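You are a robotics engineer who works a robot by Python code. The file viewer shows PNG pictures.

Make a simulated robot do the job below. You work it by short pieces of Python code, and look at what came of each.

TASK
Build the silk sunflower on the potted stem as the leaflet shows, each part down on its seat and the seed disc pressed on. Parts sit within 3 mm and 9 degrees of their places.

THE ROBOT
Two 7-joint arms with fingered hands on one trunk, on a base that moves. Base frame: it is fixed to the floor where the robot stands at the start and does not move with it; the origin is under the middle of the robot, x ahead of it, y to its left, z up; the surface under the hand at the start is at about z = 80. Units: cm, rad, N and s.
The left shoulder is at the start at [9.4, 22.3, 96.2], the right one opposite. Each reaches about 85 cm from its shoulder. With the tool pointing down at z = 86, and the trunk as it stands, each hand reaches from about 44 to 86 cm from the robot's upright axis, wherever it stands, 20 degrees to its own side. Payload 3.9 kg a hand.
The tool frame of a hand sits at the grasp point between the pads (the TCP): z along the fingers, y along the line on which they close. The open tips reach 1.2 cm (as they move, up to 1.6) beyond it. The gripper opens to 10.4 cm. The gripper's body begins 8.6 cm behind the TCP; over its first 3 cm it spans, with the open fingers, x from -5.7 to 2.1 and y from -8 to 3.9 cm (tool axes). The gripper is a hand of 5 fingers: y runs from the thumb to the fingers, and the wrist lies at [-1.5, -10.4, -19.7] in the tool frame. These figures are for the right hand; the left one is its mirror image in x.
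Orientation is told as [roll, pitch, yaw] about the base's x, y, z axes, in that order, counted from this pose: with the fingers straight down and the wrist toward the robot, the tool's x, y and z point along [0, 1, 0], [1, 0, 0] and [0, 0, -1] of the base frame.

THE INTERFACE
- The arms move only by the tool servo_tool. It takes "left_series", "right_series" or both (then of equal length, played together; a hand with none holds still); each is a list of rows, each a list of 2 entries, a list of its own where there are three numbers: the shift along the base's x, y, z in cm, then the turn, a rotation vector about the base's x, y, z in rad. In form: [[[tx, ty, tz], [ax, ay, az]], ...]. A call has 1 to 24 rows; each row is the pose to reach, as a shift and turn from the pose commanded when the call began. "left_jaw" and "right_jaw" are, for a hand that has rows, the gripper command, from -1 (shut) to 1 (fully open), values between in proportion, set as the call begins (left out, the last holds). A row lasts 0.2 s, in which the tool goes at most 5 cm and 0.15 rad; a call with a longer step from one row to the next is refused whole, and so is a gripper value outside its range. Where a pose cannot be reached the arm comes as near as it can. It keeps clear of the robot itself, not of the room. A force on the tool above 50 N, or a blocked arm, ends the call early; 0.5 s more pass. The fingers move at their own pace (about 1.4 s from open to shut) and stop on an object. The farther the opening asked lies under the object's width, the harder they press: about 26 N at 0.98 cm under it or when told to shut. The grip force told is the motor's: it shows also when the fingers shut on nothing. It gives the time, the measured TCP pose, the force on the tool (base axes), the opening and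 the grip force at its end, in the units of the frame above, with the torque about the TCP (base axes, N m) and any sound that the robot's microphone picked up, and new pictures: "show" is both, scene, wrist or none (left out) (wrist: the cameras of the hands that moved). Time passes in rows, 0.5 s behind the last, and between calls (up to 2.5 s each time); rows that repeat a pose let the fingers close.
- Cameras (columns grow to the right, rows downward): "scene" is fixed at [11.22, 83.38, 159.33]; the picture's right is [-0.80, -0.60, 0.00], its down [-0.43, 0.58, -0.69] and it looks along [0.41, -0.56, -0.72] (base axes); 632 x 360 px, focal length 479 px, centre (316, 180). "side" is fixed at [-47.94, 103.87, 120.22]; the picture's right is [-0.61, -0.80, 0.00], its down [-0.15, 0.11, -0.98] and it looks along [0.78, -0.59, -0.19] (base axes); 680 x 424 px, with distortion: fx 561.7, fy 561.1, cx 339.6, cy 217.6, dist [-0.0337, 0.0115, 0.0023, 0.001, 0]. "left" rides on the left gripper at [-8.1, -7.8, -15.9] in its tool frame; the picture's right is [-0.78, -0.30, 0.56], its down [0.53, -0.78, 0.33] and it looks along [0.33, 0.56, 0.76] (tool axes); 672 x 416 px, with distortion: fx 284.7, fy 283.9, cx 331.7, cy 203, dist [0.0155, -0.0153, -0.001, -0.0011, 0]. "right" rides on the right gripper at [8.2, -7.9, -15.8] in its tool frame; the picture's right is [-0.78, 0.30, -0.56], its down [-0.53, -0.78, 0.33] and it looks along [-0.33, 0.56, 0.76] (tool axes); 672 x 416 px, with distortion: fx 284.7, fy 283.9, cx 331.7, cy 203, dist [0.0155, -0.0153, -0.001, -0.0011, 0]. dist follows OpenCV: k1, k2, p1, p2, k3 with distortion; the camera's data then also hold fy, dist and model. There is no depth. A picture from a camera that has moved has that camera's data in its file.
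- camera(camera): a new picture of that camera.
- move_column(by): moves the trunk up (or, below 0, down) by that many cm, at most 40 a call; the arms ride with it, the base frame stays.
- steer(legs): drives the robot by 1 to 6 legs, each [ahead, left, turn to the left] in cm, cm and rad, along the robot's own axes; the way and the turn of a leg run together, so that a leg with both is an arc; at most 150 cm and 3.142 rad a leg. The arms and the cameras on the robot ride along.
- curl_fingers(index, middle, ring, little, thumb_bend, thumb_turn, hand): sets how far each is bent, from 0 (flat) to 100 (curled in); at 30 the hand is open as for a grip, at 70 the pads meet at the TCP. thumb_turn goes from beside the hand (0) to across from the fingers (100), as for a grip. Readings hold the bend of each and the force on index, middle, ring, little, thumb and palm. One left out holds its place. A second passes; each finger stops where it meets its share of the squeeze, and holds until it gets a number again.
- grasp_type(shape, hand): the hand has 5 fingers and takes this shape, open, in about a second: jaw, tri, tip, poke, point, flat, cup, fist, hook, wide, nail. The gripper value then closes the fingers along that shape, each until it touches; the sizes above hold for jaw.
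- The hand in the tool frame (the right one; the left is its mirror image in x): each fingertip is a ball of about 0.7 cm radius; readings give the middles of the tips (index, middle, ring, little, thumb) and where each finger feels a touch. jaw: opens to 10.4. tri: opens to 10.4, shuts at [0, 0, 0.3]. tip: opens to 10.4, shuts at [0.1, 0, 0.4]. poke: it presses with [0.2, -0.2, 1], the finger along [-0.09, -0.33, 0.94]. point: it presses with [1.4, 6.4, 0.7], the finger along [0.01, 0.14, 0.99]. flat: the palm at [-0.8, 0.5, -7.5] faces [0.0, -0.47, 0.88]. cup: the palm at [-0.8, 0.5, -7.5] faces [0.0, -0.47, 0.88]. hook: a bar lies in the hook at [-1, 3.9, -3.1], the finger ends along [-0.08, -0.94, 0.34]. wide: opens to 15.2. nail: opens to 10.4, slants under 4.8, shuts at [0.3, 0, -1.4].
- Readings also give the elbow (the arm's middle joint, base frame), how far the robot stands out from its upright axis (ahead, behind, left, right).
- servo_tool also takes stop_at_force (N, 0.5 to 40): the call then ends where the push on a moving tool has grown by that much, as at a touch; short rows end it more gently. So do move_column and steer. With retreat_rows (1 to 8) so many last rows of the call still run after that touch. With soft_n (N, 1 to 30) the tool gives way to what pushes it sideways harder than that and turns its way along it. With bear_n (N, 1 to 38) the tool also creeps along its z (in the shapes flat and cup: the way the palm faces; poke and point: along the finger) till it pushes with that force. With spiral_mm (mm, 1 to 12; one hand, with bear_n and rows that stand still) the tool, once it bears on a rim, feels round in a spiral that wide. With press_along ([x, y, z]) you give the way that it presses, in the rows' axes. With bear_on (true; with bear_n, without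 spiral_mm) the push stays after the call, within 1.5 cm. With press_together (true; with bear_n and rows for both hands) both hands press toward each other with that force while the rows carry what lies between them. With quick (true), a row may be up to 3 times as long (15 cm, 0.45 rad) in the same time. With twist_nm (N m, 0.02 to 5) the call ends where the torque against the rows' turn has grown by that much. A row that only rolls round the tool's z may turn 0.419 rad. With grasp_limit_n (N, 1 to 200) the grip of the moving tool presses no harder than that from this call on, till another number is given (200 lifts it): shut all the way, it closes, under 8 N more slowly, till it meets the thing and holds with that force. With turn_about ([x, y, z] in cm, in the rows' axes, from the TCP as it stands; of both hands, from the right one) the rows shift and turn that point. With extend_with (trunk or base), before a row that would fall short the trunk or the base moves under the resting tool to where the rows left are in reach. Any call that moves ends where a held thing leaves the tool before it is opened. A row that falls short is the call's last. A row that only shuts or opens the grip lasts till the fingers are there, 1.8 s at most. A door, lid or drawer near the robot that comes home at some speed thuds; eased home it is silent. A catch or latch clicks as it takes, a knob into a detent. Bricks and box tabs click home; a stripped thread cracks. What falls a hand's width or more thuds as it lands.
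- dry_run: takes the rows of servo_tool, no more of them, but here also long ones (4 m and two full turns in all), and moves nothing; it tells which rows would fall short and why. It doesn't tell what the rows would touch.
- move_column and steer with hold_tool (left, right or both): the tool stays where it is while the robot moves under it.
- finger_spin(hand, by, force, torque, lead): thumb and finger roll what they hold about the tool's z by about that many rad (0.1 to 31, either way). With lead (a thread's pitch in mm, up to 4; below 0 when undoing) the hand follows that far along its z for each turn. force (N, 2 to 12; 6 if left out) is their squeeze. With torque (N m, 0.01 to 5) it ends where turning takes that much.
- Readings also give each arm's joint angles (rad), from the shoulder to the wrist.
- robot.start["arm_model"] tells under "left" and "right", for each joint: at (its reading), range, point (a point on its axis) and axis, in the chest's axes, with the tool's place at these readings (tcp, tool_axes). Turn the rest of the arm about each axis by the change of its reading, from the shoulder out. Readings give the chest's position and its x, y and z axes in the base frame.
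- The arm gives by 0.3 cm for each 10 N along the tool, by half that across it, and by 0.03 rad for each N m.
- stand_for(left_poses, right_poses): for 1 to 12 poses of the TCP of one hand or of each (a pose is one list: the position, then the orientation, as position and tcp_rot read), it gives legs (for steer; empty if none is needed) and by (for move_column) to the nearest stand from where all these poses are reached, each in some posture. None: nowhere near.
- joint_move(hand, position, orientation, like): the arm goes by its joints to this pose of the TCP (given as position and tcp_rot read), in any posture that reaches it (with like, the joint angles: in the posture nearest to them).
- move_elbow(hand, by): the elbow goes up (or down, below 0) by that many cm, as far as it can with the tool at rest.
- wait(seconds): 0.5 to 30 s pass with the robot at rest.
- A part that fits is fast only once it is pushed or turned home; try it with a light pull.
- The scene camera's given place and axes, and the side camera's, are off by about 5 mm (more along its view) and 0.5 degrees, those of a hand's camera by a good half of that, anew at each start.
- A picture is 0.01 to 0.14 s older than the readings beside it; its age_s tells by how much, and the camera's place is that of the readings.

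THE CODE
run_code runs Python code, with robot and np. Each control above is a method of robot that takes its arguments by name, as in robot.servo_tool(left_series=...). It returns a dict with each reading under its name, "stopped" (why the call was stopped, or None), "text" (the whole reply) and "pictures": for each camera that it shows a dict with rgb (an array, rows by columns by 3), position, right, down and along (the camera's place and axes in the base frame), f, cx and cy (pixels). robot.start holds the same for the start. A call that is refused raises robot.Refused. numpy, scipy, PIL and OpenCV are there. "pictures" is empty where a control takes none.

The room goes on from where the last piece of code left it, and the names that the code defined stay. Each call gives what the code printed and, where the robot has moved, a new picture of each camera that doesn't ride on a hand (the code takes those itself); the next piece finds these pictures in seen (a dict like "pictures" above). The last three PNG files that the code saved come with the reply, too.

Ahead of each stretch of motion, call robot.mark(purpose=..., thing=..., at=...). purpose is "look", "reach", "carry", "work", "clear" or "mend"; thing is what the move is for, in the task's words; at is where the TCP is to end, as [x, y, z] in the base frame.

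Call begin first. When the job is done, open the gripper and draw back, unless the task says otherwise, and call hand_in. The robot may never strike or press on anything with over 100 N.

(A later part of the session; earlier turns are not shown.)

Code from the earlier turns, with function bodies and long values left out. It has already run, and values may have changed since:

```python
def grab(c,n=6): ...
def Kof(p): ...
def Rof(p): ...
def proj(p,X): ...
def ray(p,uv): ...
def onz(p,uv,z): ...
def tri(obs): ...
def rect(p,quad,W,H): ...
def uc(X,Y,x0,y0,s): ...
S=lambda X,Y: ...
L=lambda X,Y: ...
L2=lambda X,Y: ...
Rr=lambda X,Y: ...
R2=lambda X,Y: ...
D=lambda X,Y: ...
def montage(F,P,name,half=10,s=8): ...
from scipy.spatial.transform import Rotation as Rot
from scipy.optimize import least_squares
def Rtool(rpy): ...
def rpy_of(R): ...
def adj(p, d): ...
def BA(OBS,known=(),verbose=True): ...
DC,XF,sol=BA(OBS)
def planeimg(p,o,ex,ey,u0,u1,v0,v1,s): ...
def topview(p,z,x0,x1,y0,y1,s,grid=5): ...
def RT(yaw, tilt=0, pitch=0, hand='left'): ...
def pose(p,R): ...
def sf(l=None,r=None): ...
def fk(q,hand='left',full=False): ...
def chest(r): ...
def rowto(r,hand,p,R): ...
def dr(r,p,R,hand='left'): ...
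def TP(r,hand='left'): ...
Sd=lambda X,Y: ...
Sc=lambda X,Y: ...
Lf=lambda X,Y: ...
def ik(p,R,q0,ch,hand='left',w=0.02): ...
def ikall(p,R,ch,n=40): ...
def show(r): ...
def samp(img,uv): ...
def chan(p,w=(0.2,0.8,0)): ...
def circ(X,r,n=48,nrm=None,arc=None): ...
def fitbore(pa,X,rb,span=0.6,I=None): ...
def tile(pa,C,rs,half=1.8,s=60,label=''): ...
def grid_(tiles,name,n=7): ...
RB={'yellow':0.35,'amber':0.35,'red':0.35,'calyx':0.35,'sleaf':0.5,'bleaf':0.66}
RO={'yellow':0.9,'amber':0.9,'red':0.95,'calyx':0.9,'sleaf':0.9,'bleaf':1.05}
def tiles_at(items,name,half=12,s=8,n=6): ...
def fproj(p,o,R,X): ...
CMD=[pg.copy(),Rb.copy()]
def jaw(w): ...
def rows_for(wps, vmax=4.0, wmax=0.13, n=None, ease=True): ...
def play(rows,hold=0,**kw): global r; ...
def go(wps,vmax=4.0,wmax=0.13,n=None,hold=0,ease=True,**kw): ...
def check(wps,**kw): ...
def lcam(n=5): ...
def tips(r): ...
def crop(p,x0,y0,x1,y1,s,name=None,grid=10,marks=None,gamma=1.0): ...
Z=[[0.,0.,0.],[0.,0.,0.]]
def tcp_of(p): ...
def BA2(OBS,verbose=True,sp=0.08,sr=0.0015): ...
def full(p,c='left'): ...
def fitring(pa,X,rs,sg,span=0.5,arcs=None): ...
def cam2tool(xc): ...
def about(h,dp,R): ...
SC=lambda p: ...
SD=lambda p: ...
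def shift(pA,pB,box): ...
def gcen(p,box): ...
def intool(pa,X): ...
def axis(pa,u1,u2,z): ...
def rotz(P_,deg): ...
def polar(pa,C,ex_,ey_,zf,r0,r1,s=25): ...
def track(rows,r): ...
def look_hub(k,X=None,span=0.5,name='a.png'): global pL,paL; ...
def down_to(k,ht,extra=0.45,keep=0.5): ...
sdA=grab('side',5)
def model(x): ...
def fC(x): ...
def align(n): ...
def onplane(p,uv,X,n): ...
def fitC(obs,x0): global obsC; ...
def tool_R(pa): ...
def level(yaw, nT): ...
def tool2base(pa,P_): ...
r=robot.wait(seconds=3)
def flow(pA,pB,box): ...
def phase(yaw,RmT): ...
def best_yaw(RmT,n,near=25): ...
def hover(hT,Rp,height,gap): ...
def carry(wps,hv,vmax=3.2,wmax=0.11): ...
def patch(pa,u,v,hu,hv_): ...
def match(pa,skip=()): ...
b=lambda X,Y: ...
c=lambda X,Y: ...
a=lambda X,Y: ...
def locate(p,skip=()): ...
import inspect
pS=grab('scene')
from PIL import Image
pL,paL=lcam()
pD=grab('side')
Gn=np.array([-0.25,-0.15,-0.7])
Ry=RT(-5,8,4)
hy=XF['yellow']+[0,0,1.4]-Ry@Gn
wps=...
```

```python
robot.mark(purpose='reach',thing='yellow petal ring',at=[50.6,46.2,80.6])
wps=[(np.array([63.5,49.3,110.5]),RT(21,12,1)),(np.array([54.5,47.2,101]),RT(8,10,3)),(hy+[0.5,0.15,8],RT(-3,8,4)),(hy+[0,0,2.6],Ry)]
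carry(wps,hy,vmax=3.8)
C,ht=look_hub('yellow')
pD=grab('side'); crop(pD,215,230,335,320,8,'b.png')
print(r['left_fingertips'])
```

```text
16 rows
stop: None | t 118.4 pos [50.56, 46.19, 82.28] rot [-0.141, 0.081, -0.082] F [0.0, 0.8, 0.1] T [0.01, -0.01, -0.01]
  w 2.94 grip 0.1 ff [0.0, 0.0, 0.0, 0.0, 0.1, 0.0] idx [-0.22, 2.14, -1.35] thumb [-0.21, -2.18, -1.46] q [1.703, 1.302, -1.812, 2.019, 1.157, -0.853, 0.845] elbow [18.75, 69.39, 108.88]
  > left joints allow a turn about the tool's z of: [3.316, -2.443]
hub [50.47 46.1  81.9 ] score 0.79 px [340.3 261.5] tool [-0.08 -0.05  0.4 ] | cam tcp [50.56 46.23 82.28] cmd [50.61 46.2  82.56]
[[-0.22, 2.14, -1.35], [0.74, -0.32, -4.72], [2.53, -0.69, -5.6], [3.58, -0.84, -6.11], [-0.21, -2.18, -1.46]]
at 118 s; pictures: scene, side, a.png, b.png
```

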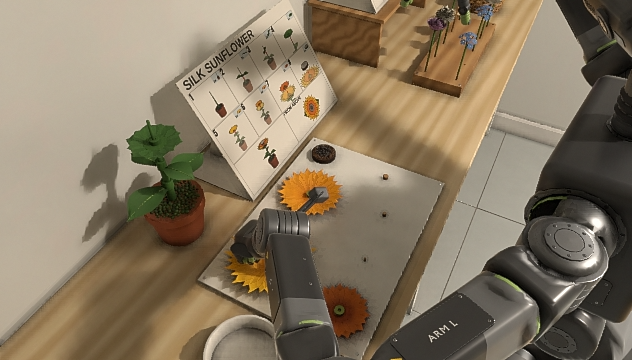

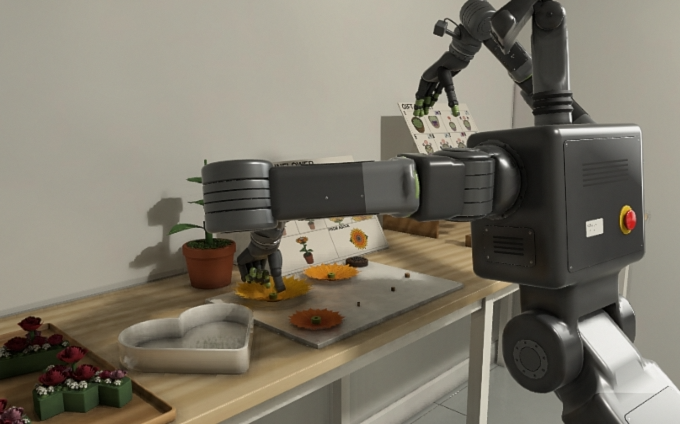

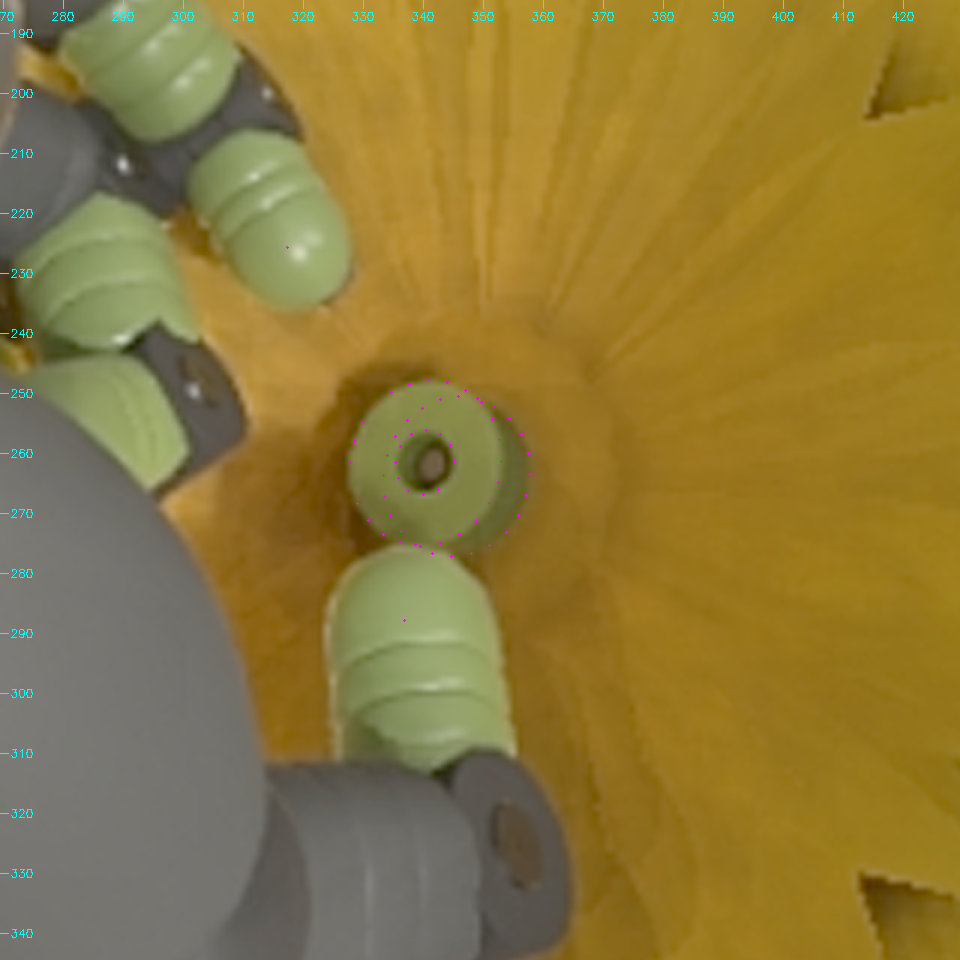

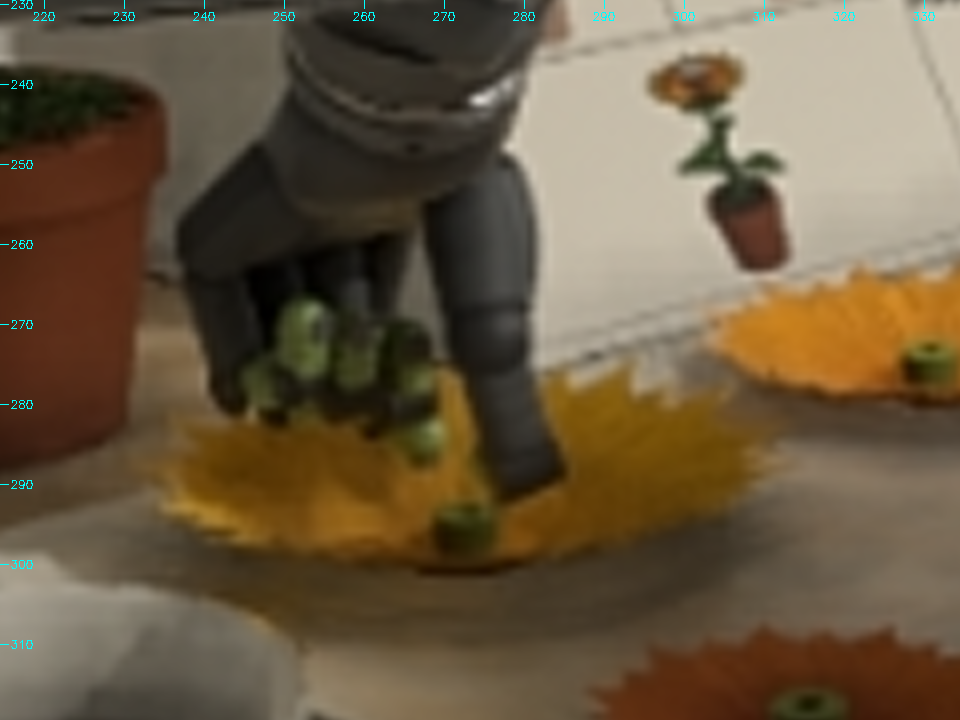

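```python
Gm=np.array([-0.25,-0.05,-0.7])
def down_n(ht,deep=0.75,extra=0.25,Gq=None):
    Gq=Gm if Gq is None else Gq
    e=CMD[1]@(ht-Gq); d=e*[1,1,0]; dz=e[2]-deep; print('shift',d.round(2),'dz',round(dz,2))
    zs=list(np.arange(-0.5,dz+0.5,-0.5))+[dz+0.3,dz,dz-extra]
    Rk=CMD[1].copy()
    play([[list(map(float,d*min(1,(i+1)/2)+[0,0,z])),[0,0,0]] for i,z in enumerate(zs)],stop_at_force=2.0)
    CMD[1]=Rk
down_n(ht)
C,ht=look_hub('yellow')
pD=grab('side'); crop(pD,215,230,335,320,8,'b.png')
```

```text
shift [-0.07  0.02 -0.  ] dz -1.86
stop: stopped in row 4 (left hand): the force on the tool changed by as much as was asked; the commanded pose now lies on the row's line, as far along as the tool got | t 119.7 pos [50.52, 46.2, 81.43] rot [-0.141, 0.079, -0.082] F [0.4, 0.1, 0.9] T [0.0, 0.01, 0.01]
  w 2.88 grip 0.0 ff [0.1, 0.1, 0.0, 0.0, 0.1, 0.1] idx [-0.19, 2.13, -1.4] thumb [-0.16, -2.31, -1.55] q [1.728, 1.297, -1.871, 2.019, 1.133, -0.822, 0.869] elbow [18.55, 69.08, 108.77]
  > left joints allow a turn about the tool's z of: [3.316, -2.443]
  > stopped in row 4 (left hand): the force on the tool changed by as much as was asked; the commanded pose now lies on the row's line, as far along as the tool got
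hub [50.49 45.96 81.9 ] score 0.81 px [331.9 257.1] tool [-0.14  0.03 -0.62] | cam tcp [50.41 46.02 81.27] cmd [50.52 46.2  81.43]
at 120 s; pictures: scene, side, a.png, b.png
```

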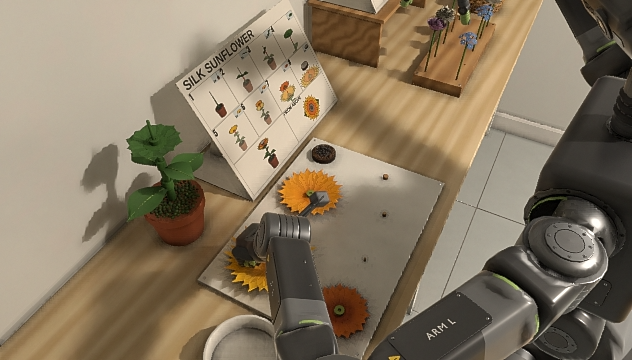

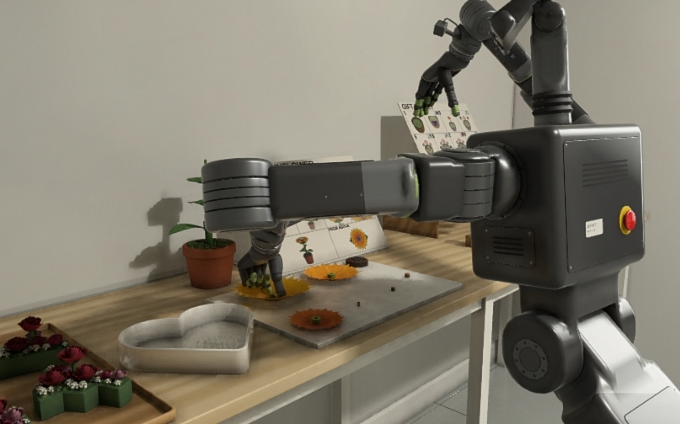

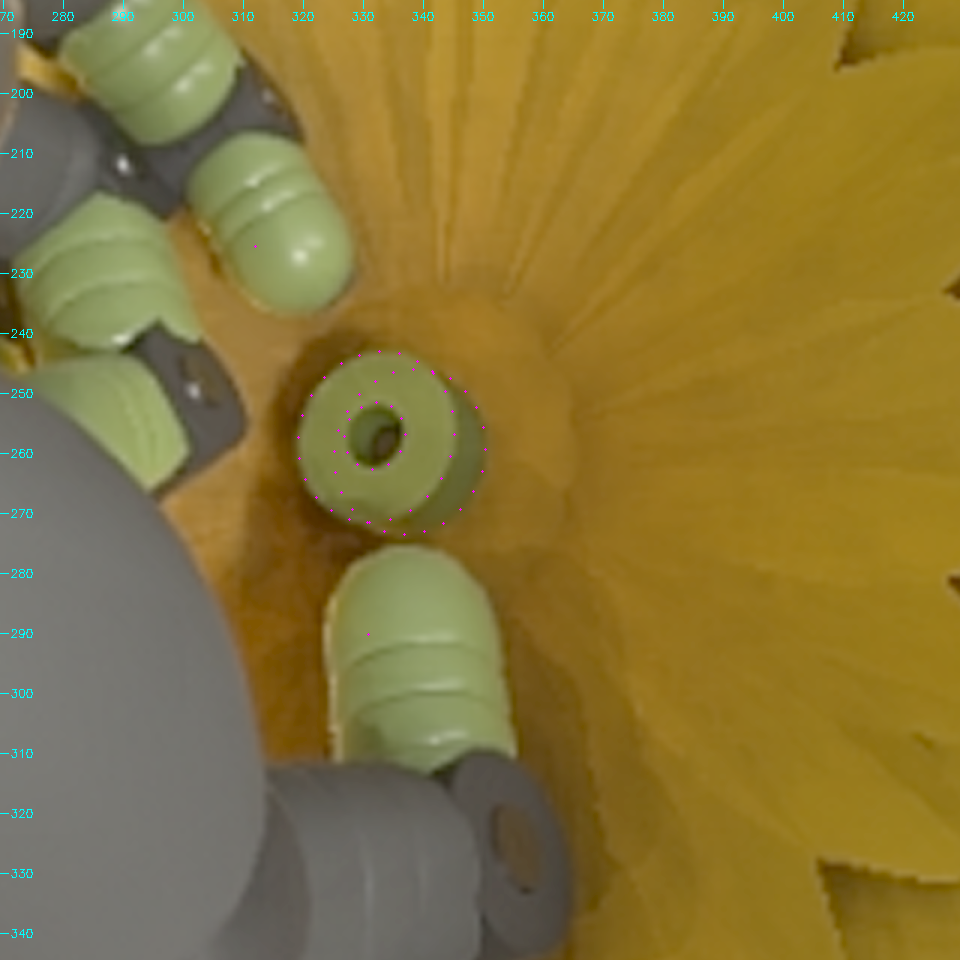

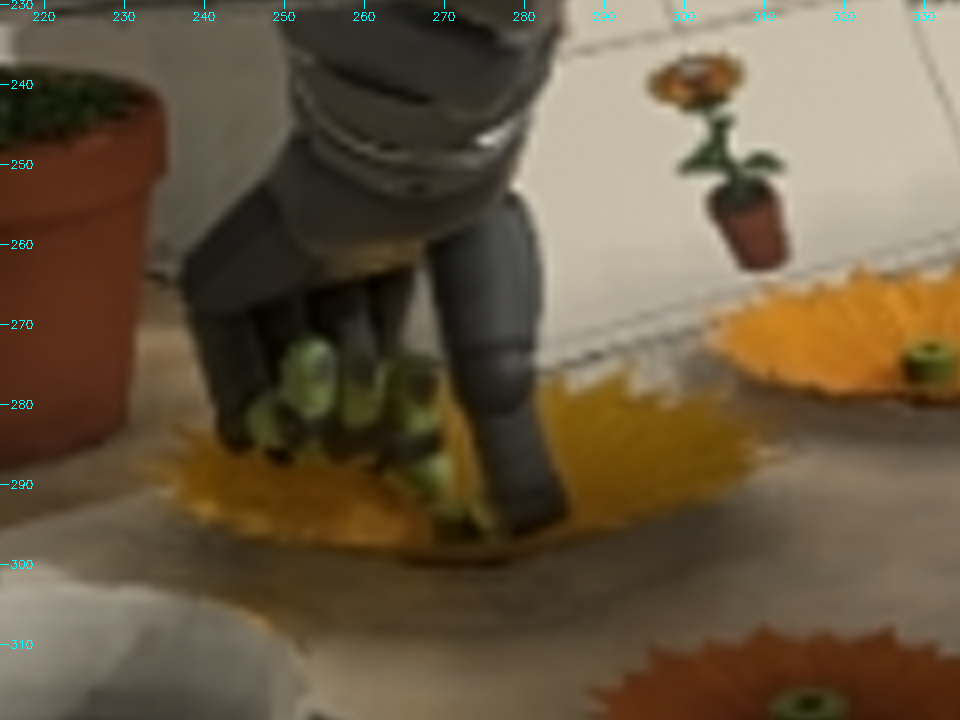

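```python
p0=robot.start['pictures']['side']
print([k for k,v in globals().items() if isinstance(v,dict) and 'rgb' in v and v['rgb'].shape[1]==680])
crop(p0,225,265,325,315,10,'a.png'); crop(pD,225,265,325,315,10,'b.png')
Image.fromarray(pL['rgb']).resize((1344,832),Image.LANCZOS).save('c.png')
q=robot.camera(camera='left'); print({k:v for k,v in q.items() if k not in('pictures',)})
```

```text
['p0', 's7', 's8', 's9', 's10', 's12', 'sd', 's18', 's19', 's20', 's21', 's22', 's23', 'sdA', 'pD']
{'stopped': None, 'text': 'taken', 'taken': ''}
at 120 s; pictures: a.png, b.png, c.png
```

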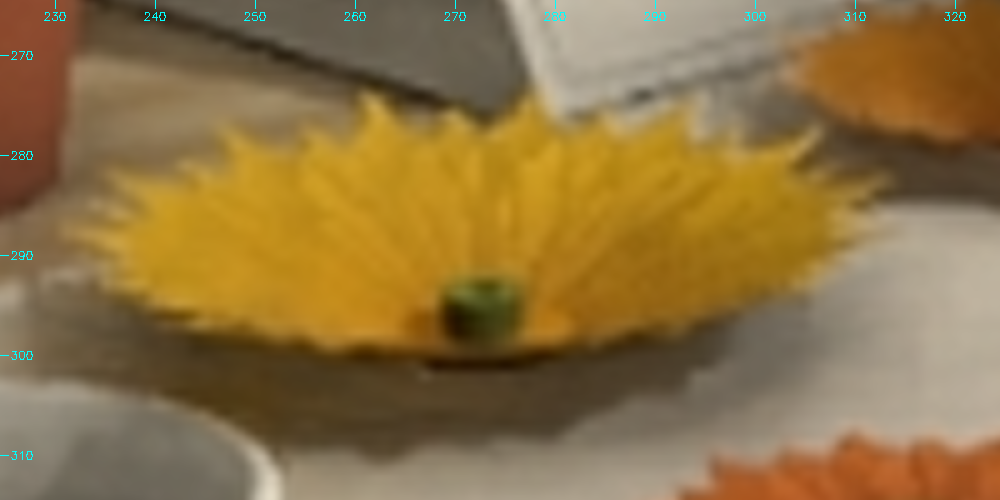

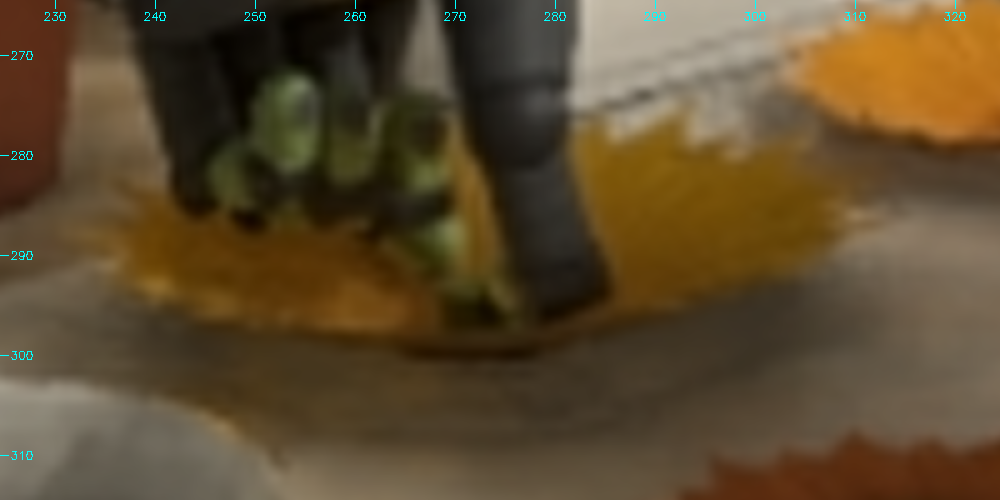

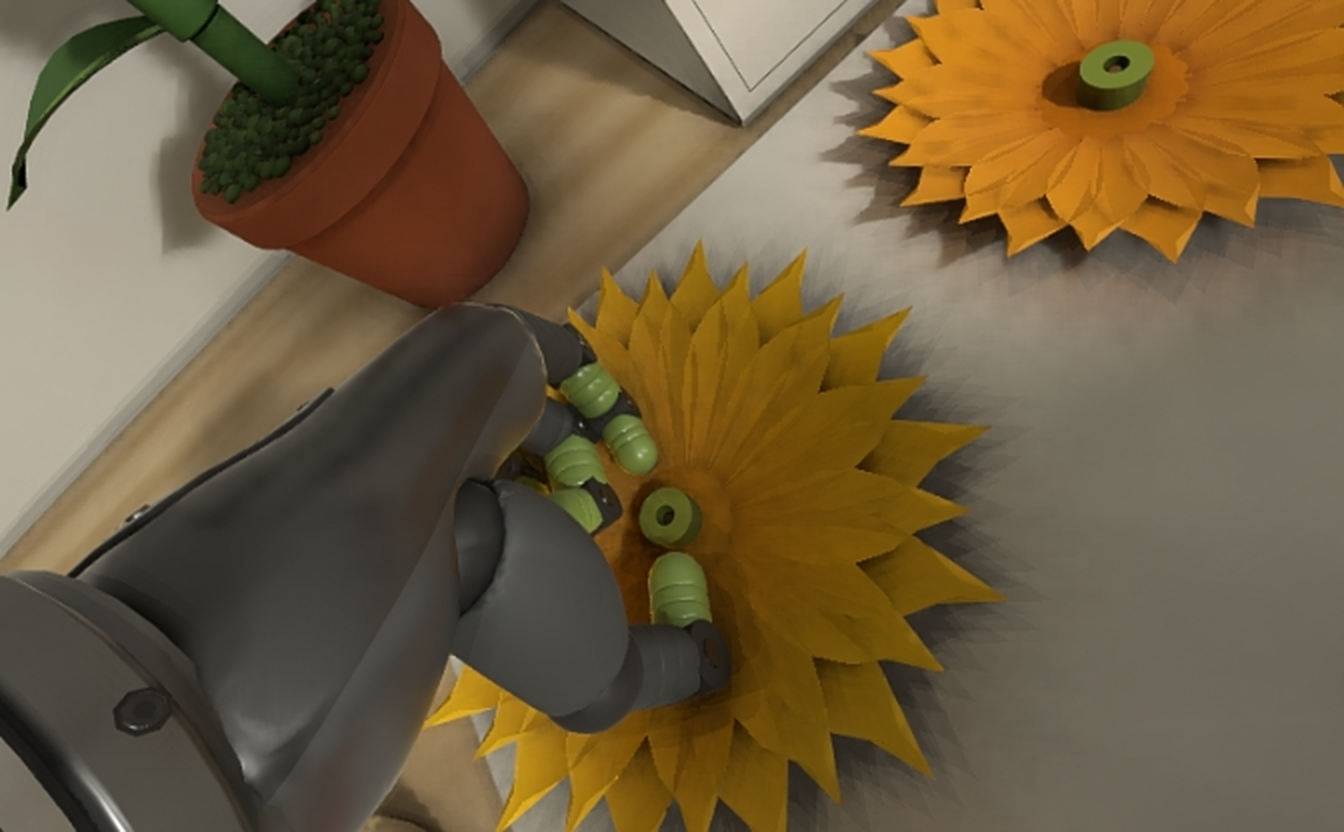

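```python
pS2=grab('scene',10); pD=grab('side',12)
crop(pS2,215,220,295,300,12,'a.png',gamma=0.55)
crop(pD,230,250,300,305,14,'b.png',gamma=0.55)
crop(pL,240,140,380,300,6,'c.png',gamma=0.6)
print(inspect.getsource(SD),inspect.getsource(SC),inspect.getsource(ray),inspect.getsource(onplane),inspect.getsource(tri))
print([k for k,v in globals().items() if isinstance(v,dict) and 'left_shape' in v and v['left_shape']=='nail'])
```

```text
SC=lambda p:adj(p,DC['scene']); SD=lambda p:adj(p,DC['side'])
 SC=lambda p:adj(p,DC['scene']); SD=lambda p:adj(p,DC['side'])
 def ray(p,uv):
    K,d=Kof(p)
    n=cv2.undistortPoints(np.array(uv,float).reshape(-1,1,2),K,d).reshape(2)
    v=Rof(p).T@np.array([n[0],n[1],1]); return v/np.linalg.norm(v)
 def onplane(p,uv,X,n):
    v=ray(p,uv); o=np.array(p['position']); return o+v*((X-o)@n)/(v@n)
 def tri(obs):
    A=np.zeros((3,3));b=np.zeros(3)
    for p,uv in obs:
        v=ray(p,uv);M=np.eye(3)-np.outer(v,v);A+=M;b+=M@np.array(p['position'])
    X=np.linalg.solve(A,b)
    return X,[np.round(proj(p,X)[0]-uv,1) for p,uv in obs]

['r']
at 120 s; pictures: a.png, b.png, c.png
```

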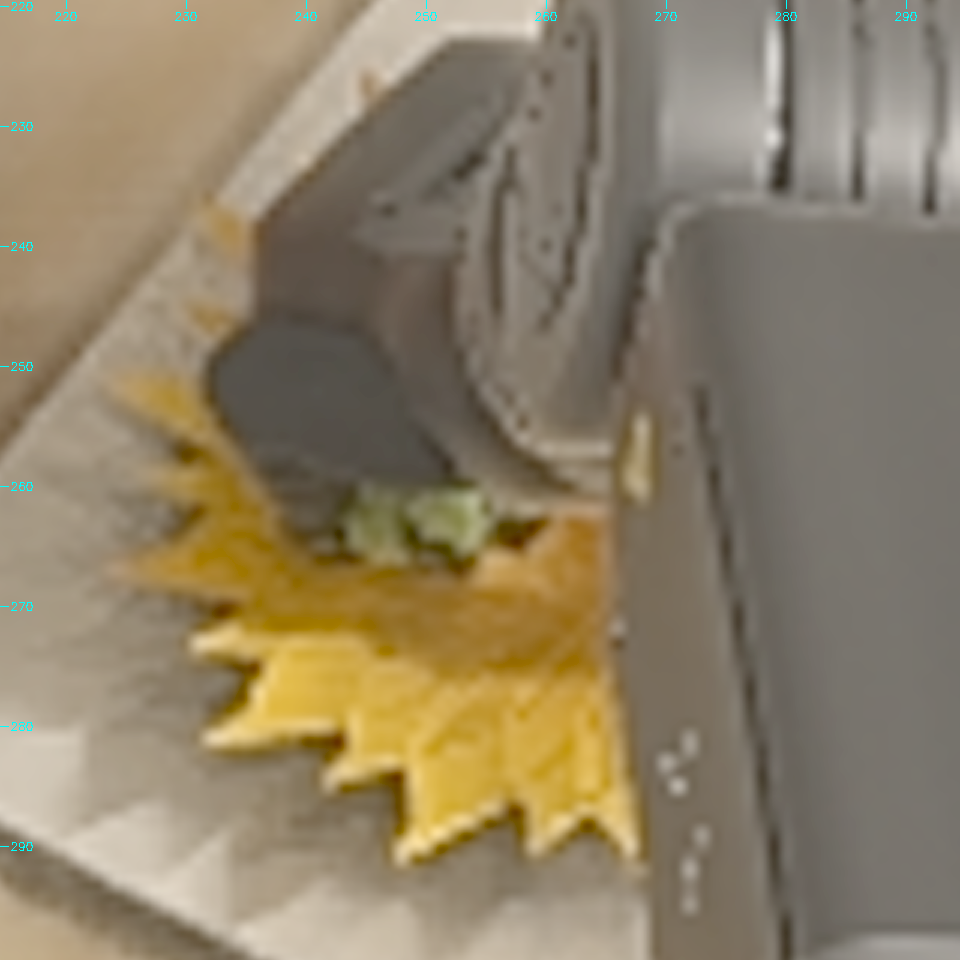

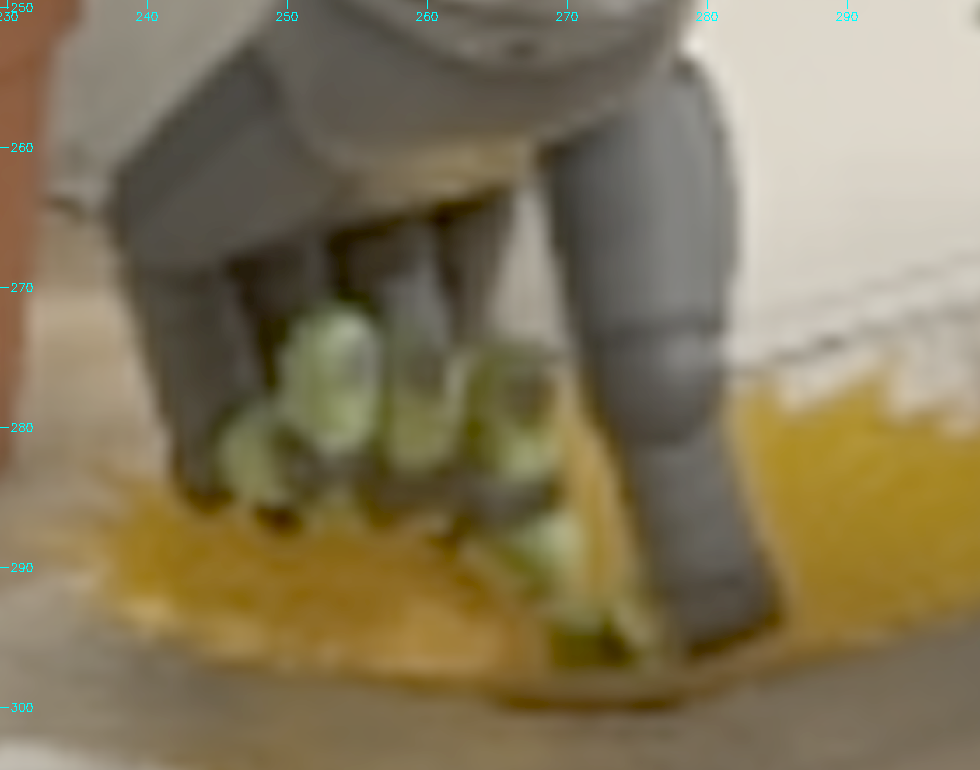

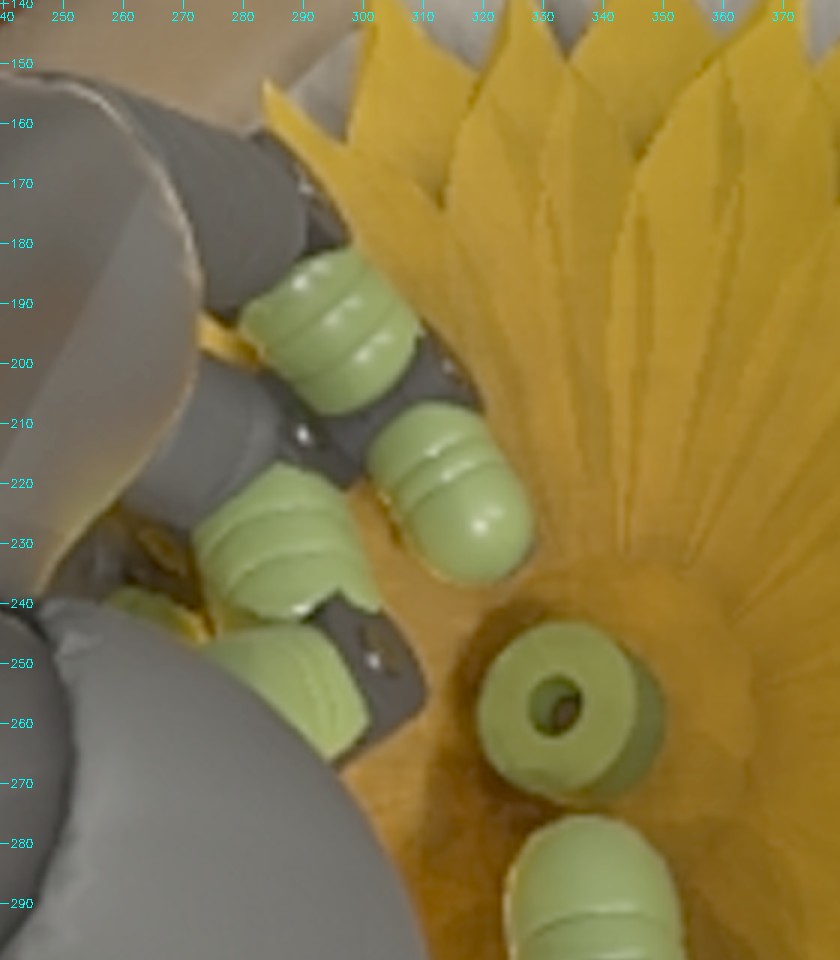

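```python
Rt=tool_R(paL); o=tool2base(paL,[0,0,0])
def pt_x(uv,x): return intool(paL,onplane(paL,uv,o+Rt@np.array([x,0,0]),Rt[:,0]))
for nm,uv,xs in [('idx tip',(317.5,226),(-0.4,-0.2,0)),('idx DIP pin',(314.5,200.5),(-1.3,-1.1,-0.9)),('idx PIP pin',(292,173),(-1.5,-1.25,-1.0)),('mid DIP pin',(302.5,247),(0,0.2,0.4)),('mid PIP pin',(292,210),(0,0.2,0.4)),('th IP pin',(356,325),(-1.3,-1.0,-0.7))]:
    print(nm,[pt_x(uv,x).round(2).tolist() for x in xs])
sd_=SD(pD); sc_=SC(pS2)
X,e=tri([(sd_,(244.2,282.3)),(sc_,(241.5,263.5))]); print('little PIP',intool(paL,X).round(2),X.round(2),e)
X,e=tri([(sd_,(253.2,275)),(sc_,(253,262))]); print('little tip',intool(paL,X).round(2),X.round(2),e)
print(r['left_fingertips'])
```

```text
idx tip [[-0.4, 1.94, -1.61], [-0.2, 2.19, -1.24], [0.0, 2.43, -0.88]]
idx DIP pin [[-1.3, 3.0, -2.59], [-1.1, 3.31, -2.2], [-0.9, 3.62, -1.82]]
idx PIP pin [[-1.5, 4.1, -4.55], [-1.25, 4.54, -4.12], [-1.0, 4.98, -3.7]]
mid DIP pin [[0.0, 0.19, -3.32], [0.2, 0.38, -3.01], [0.4, 0.56, -2.71]]
mid PIP pin [[0.0, 2.83, -3.33], [0.2, 3.08, -3.02], [0.4, 3.34, -2.71]]
th IP pin [[-1.3, -4.65, -2.73], [-1.0, -4.53, -2.16], [-0.7, -4.41, -1.58]]
little PIP [ 5.1   1.5  -4.49] [52.66 51.53 84.86] [array([-0.,  0.]), array([ 0., -0.])]
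little tip [ 3.95 -1.16 -6.19] [50.08 50.85 86.9 ] [array([-0.4,  0.1]), array([ 0.4, -0.2])]
[[-0.19, 2.13, -1.4], [0.74, -0.32, -4.72], [2.53, -0.69, -5.6], [3.58, -0.84, -6.11], [-0.16, -2.31, -1.55]]
at 120 s; pictures: none, as the robot has not moved
```

```python
L2=np.array([(603,267),(700,240),(805,250),(910,309),(990,427),(1004,599),(934,778),(497,830),(425,727)],float)
S2=np.array([(568,308),(653,271),(746,262),(843,294),(924,377),(968,511),(942,670),(839,803),(475,757)],float)
Lp=(L2+0.5)/2-0.5; Sp=(S2+0.5)/2-0.5
for P_,h in ((Lp,1.35),(Sp,1.35)):
    for uv in P_:
        X=onz(paL,uv,C[2]+h)-C; print(round(np.degrees(np.arctan2(X[1],X[0])),1),round(np.hypot(*X[:2]),2),end=' | ')
    print()
```

```text
-14.6 9.23 | -38.5 9.21 | -61.9 9.22 | -85.6 9.25 | -109.4 9.26 | -134.1 9.16 | -159.2 9.24 | 126.6 9.42 | 103.4 9.56 | 
-3.1 8.32 | -27.5 8.26 | -50.9 8.39 | -74.4 8.46 | -97.8 8.42 | -122.1 8.41 | -146.6 8.4 | -171.6 8.41 | 115.5 8.59 | 
at 120 s; pictures: none, as the robot has not moved
```

```python
def rmodel(x,n,idx):
    # x: centre(3) rotvec(3) rL hL rS hS dphase ; idx: half steps (even long, odd short)
    R=Rot.from_rotvec(x[3:6]).as_matrix(); idx=np.array(idx); sh=idx%2==1
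    t=idx*np.pi/n+np.where(sh,x[10],0); rr=np.where(sh,x[8],x[6]); hh=np.where(sh,x[9],x[7])
    return x[:3]+np.c_[rr*np.cos(t),rr*np.sin(t),hh]@R.T,R
iL=[-2,-4,-6,-8,-10,-12,-14,10,8]; iS=[-1,-3,-5,-7,-9,-11,-13,-15,9]
uvs=np.vstack([Lp,Sp]); idx=iL+iS
hubpx=proj(paL,C)[0]
def f(x):
    Pm,R=rmodel(x,15,idx); return np.r_[(proj(paL,Pm)-uvs).ravel(),3*(proj(paL,x[:3])[0]-hubpx),50*(x[2]-81.92)]
s=least_squares(f,np.r_[C,0,0,np.radians(9.2),9.2,1.3,8.4,1.35,0],loss='soft_l1')
print(s.x.round(3),np.sqrt(np.mean(s.fun**2))); Rm=rmodel(s.x,15,idx)[1]; print('axis',Rm[:,2].round(3),np.degrees(np.arccos(Rm[2,2])))
print(s.fun[:-3].reshape(-1,2).round(1).tolist())
```

```text
[50.477 45.955 81.92   0.007  0.041  0.162  9.175  1.66   8.418  1.478 -0.001] 0.6269589450830272
axis [ 0.041 -0.004  0.999] 2.374739007057822
[[0.4, 0.3], [0.1, -0.3], [0.7, -0.7], [0.3, -0.4], [-0.6, 0.5], [0.4, 0.1], [-1.5, -1.4], [0.1, 2.4], [0.2, 0.1], [0.6, 0.3], [-0.4, -0.6], [0.1, -0.2], [-0.1, 0.1], [0.8, 0.1], [-0.1, -0.1], [-0.7, -0.1], [0.0, -0.2], [-0.0, 0.7]]
at 120 s; pictures: none, as the robot has not moved
```

```python
p_,R_=TP(r)
ft=np.array(r['left_fingertips']); P_=p_+ft@R_.T
print(proj(sd_,P_).round(1), proj(sd_,XF['yellow']), P_.round(2))
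def ball(pa,X,rad,n=16):
    v=X-pa['position']; v/=np.linalg.norm(v); a=np.cross(v,[0,0,1]); a/=np.linalg.norm(a); b=np.cross(v,a); t=np.linspace(0,2*np.pi,n,endpoint=False)
    return proj(pa,X+rad*(np.cos(t)[:,None]*a+np.sin(t)[:,None]*b))
mk=np.vstack([ball(sd_,X,0.7) for X in P_]+[proj(sd_,circ(XF['yellow'],0.9,24))])
crop(pD,245,268,290,305,22,'a.png',gamma=0.55,marks=mk)
crop(sdA,245,268,290,305,22,'b.png',gamma=0.55,marks=proj(sd_,circ(XF['yellow'],0.9,24)))
```

```text
[[267.4 287.3]
 [265.5 275.8]
 [257.7 274.6]
 [252.9 273.9]
 [276.4 290.7]] [[272.79531347 293.52798355]] [[52.75 46.03 82.67]
 [50.68 47.59 86.01]
 [50.51 49.5  86.66]
 [50.48 50.62 87.03]
 [48.35 46.44 83.16]]
at 120 s; pictures: a.png, b.png
```

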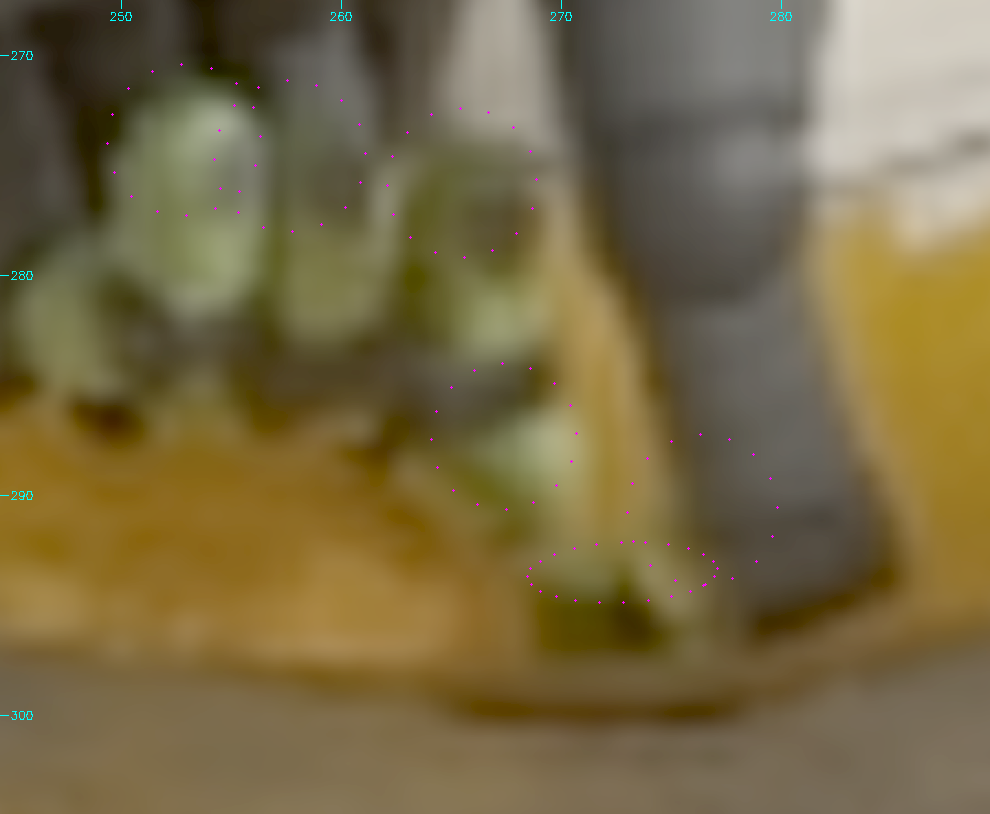

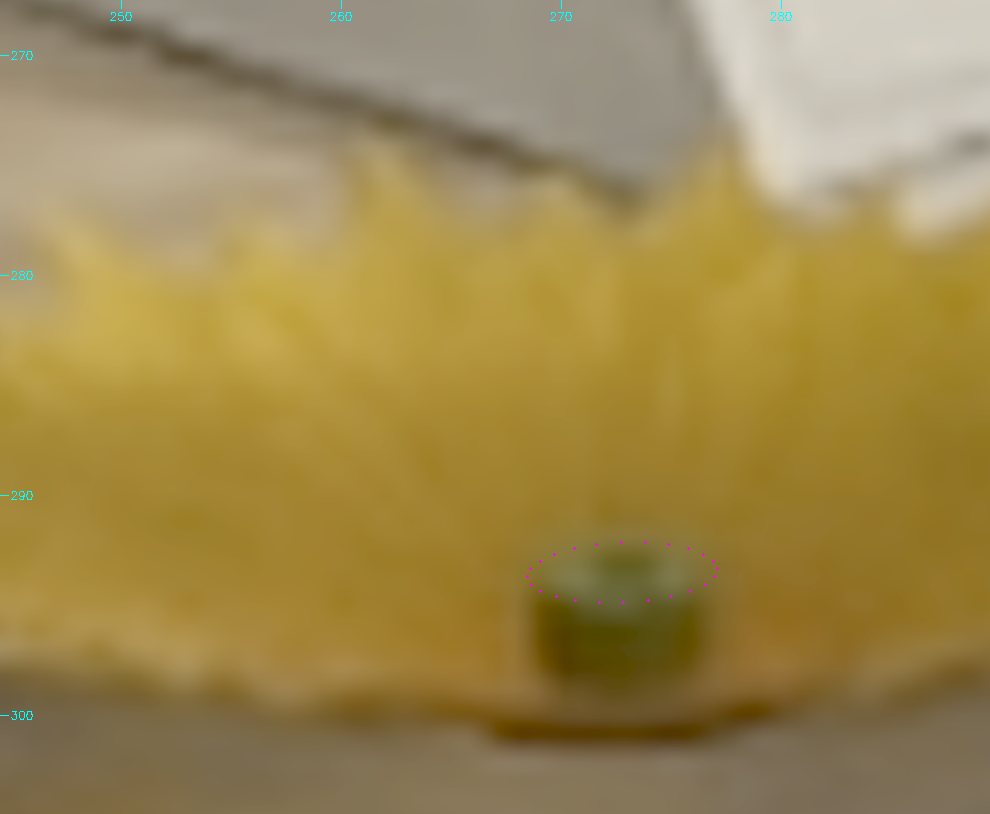

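```python
p1,R1=about(Gm,[0,0,0],RT(-5,8,2))
rv=Rot.from_matrix(R1@CMD[1].T).as_rotvec(); d=p1-CMD[0]
rows=[[list(map(float,d*u)),list(map(float,rv*u))] for u in (0.5,1,1,1,1)]
play(rows,left_jaw=jaw(2.15),bear_n=2.5,press_along=[0,0,-1]); CMD[1]=R1
print(r['left_fingertips'])
C,ht=look_hub('yellow',XF['yellow']+[0,0,0.05])
pD=grab('side',10); crop(pD,245,268,290,305,22,'b.png',gamma=0.55,marks=proj(sd_,circ(XF['yellow'],0.9,24)))
Image.fromarray(pL['rgb']).resize((1344,832),Image.LANCZOS).save('c.png')
```

```text
stop: None | t 120.8 pos [50.49, 46.15, 81.23] rot [-0.142, 0.038, -0.083] F [-0.6, 0.4, 1.0] T [0.03, -0.06, 0.02]
  w 2.57 grip 0.7 ff [1.5, 0.1, 0.1, 0.1, 0.5, 0.0] idx [-0.16, 1.87, -1.47] thumb [-0.08, -2.13, -1.44] q [1.71, 1.316, -1.871, 2.04, 1.068, -0.785, 0.906] elbow [18.19, 69.42, 108.66]
  > left_touch: [[-0.03, 3.82, -1.17], -, -, -, [0.22, -4.55, -1.22]]
  > left joints allow a turn about the tool's z of: [3.491, -2.443]
[[-0.16, 1.87, -1.47], [0.78, -0.42, -4.96], [2.47, -0.73, -5.68], [3.59, -0.78, -6.28], [-0.08, -2.13, -1.44]]
hub [50.36 45.97 81.95] score 0.79 px [330.8 256.9] tool [-0.23 -0.06 -0.93] | cam tcp [50.4  46.07 80.99] cmd [50.49 46.15 81.23]
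at 121 s; pictures: scene, side, a.png, b.png, c.png
```

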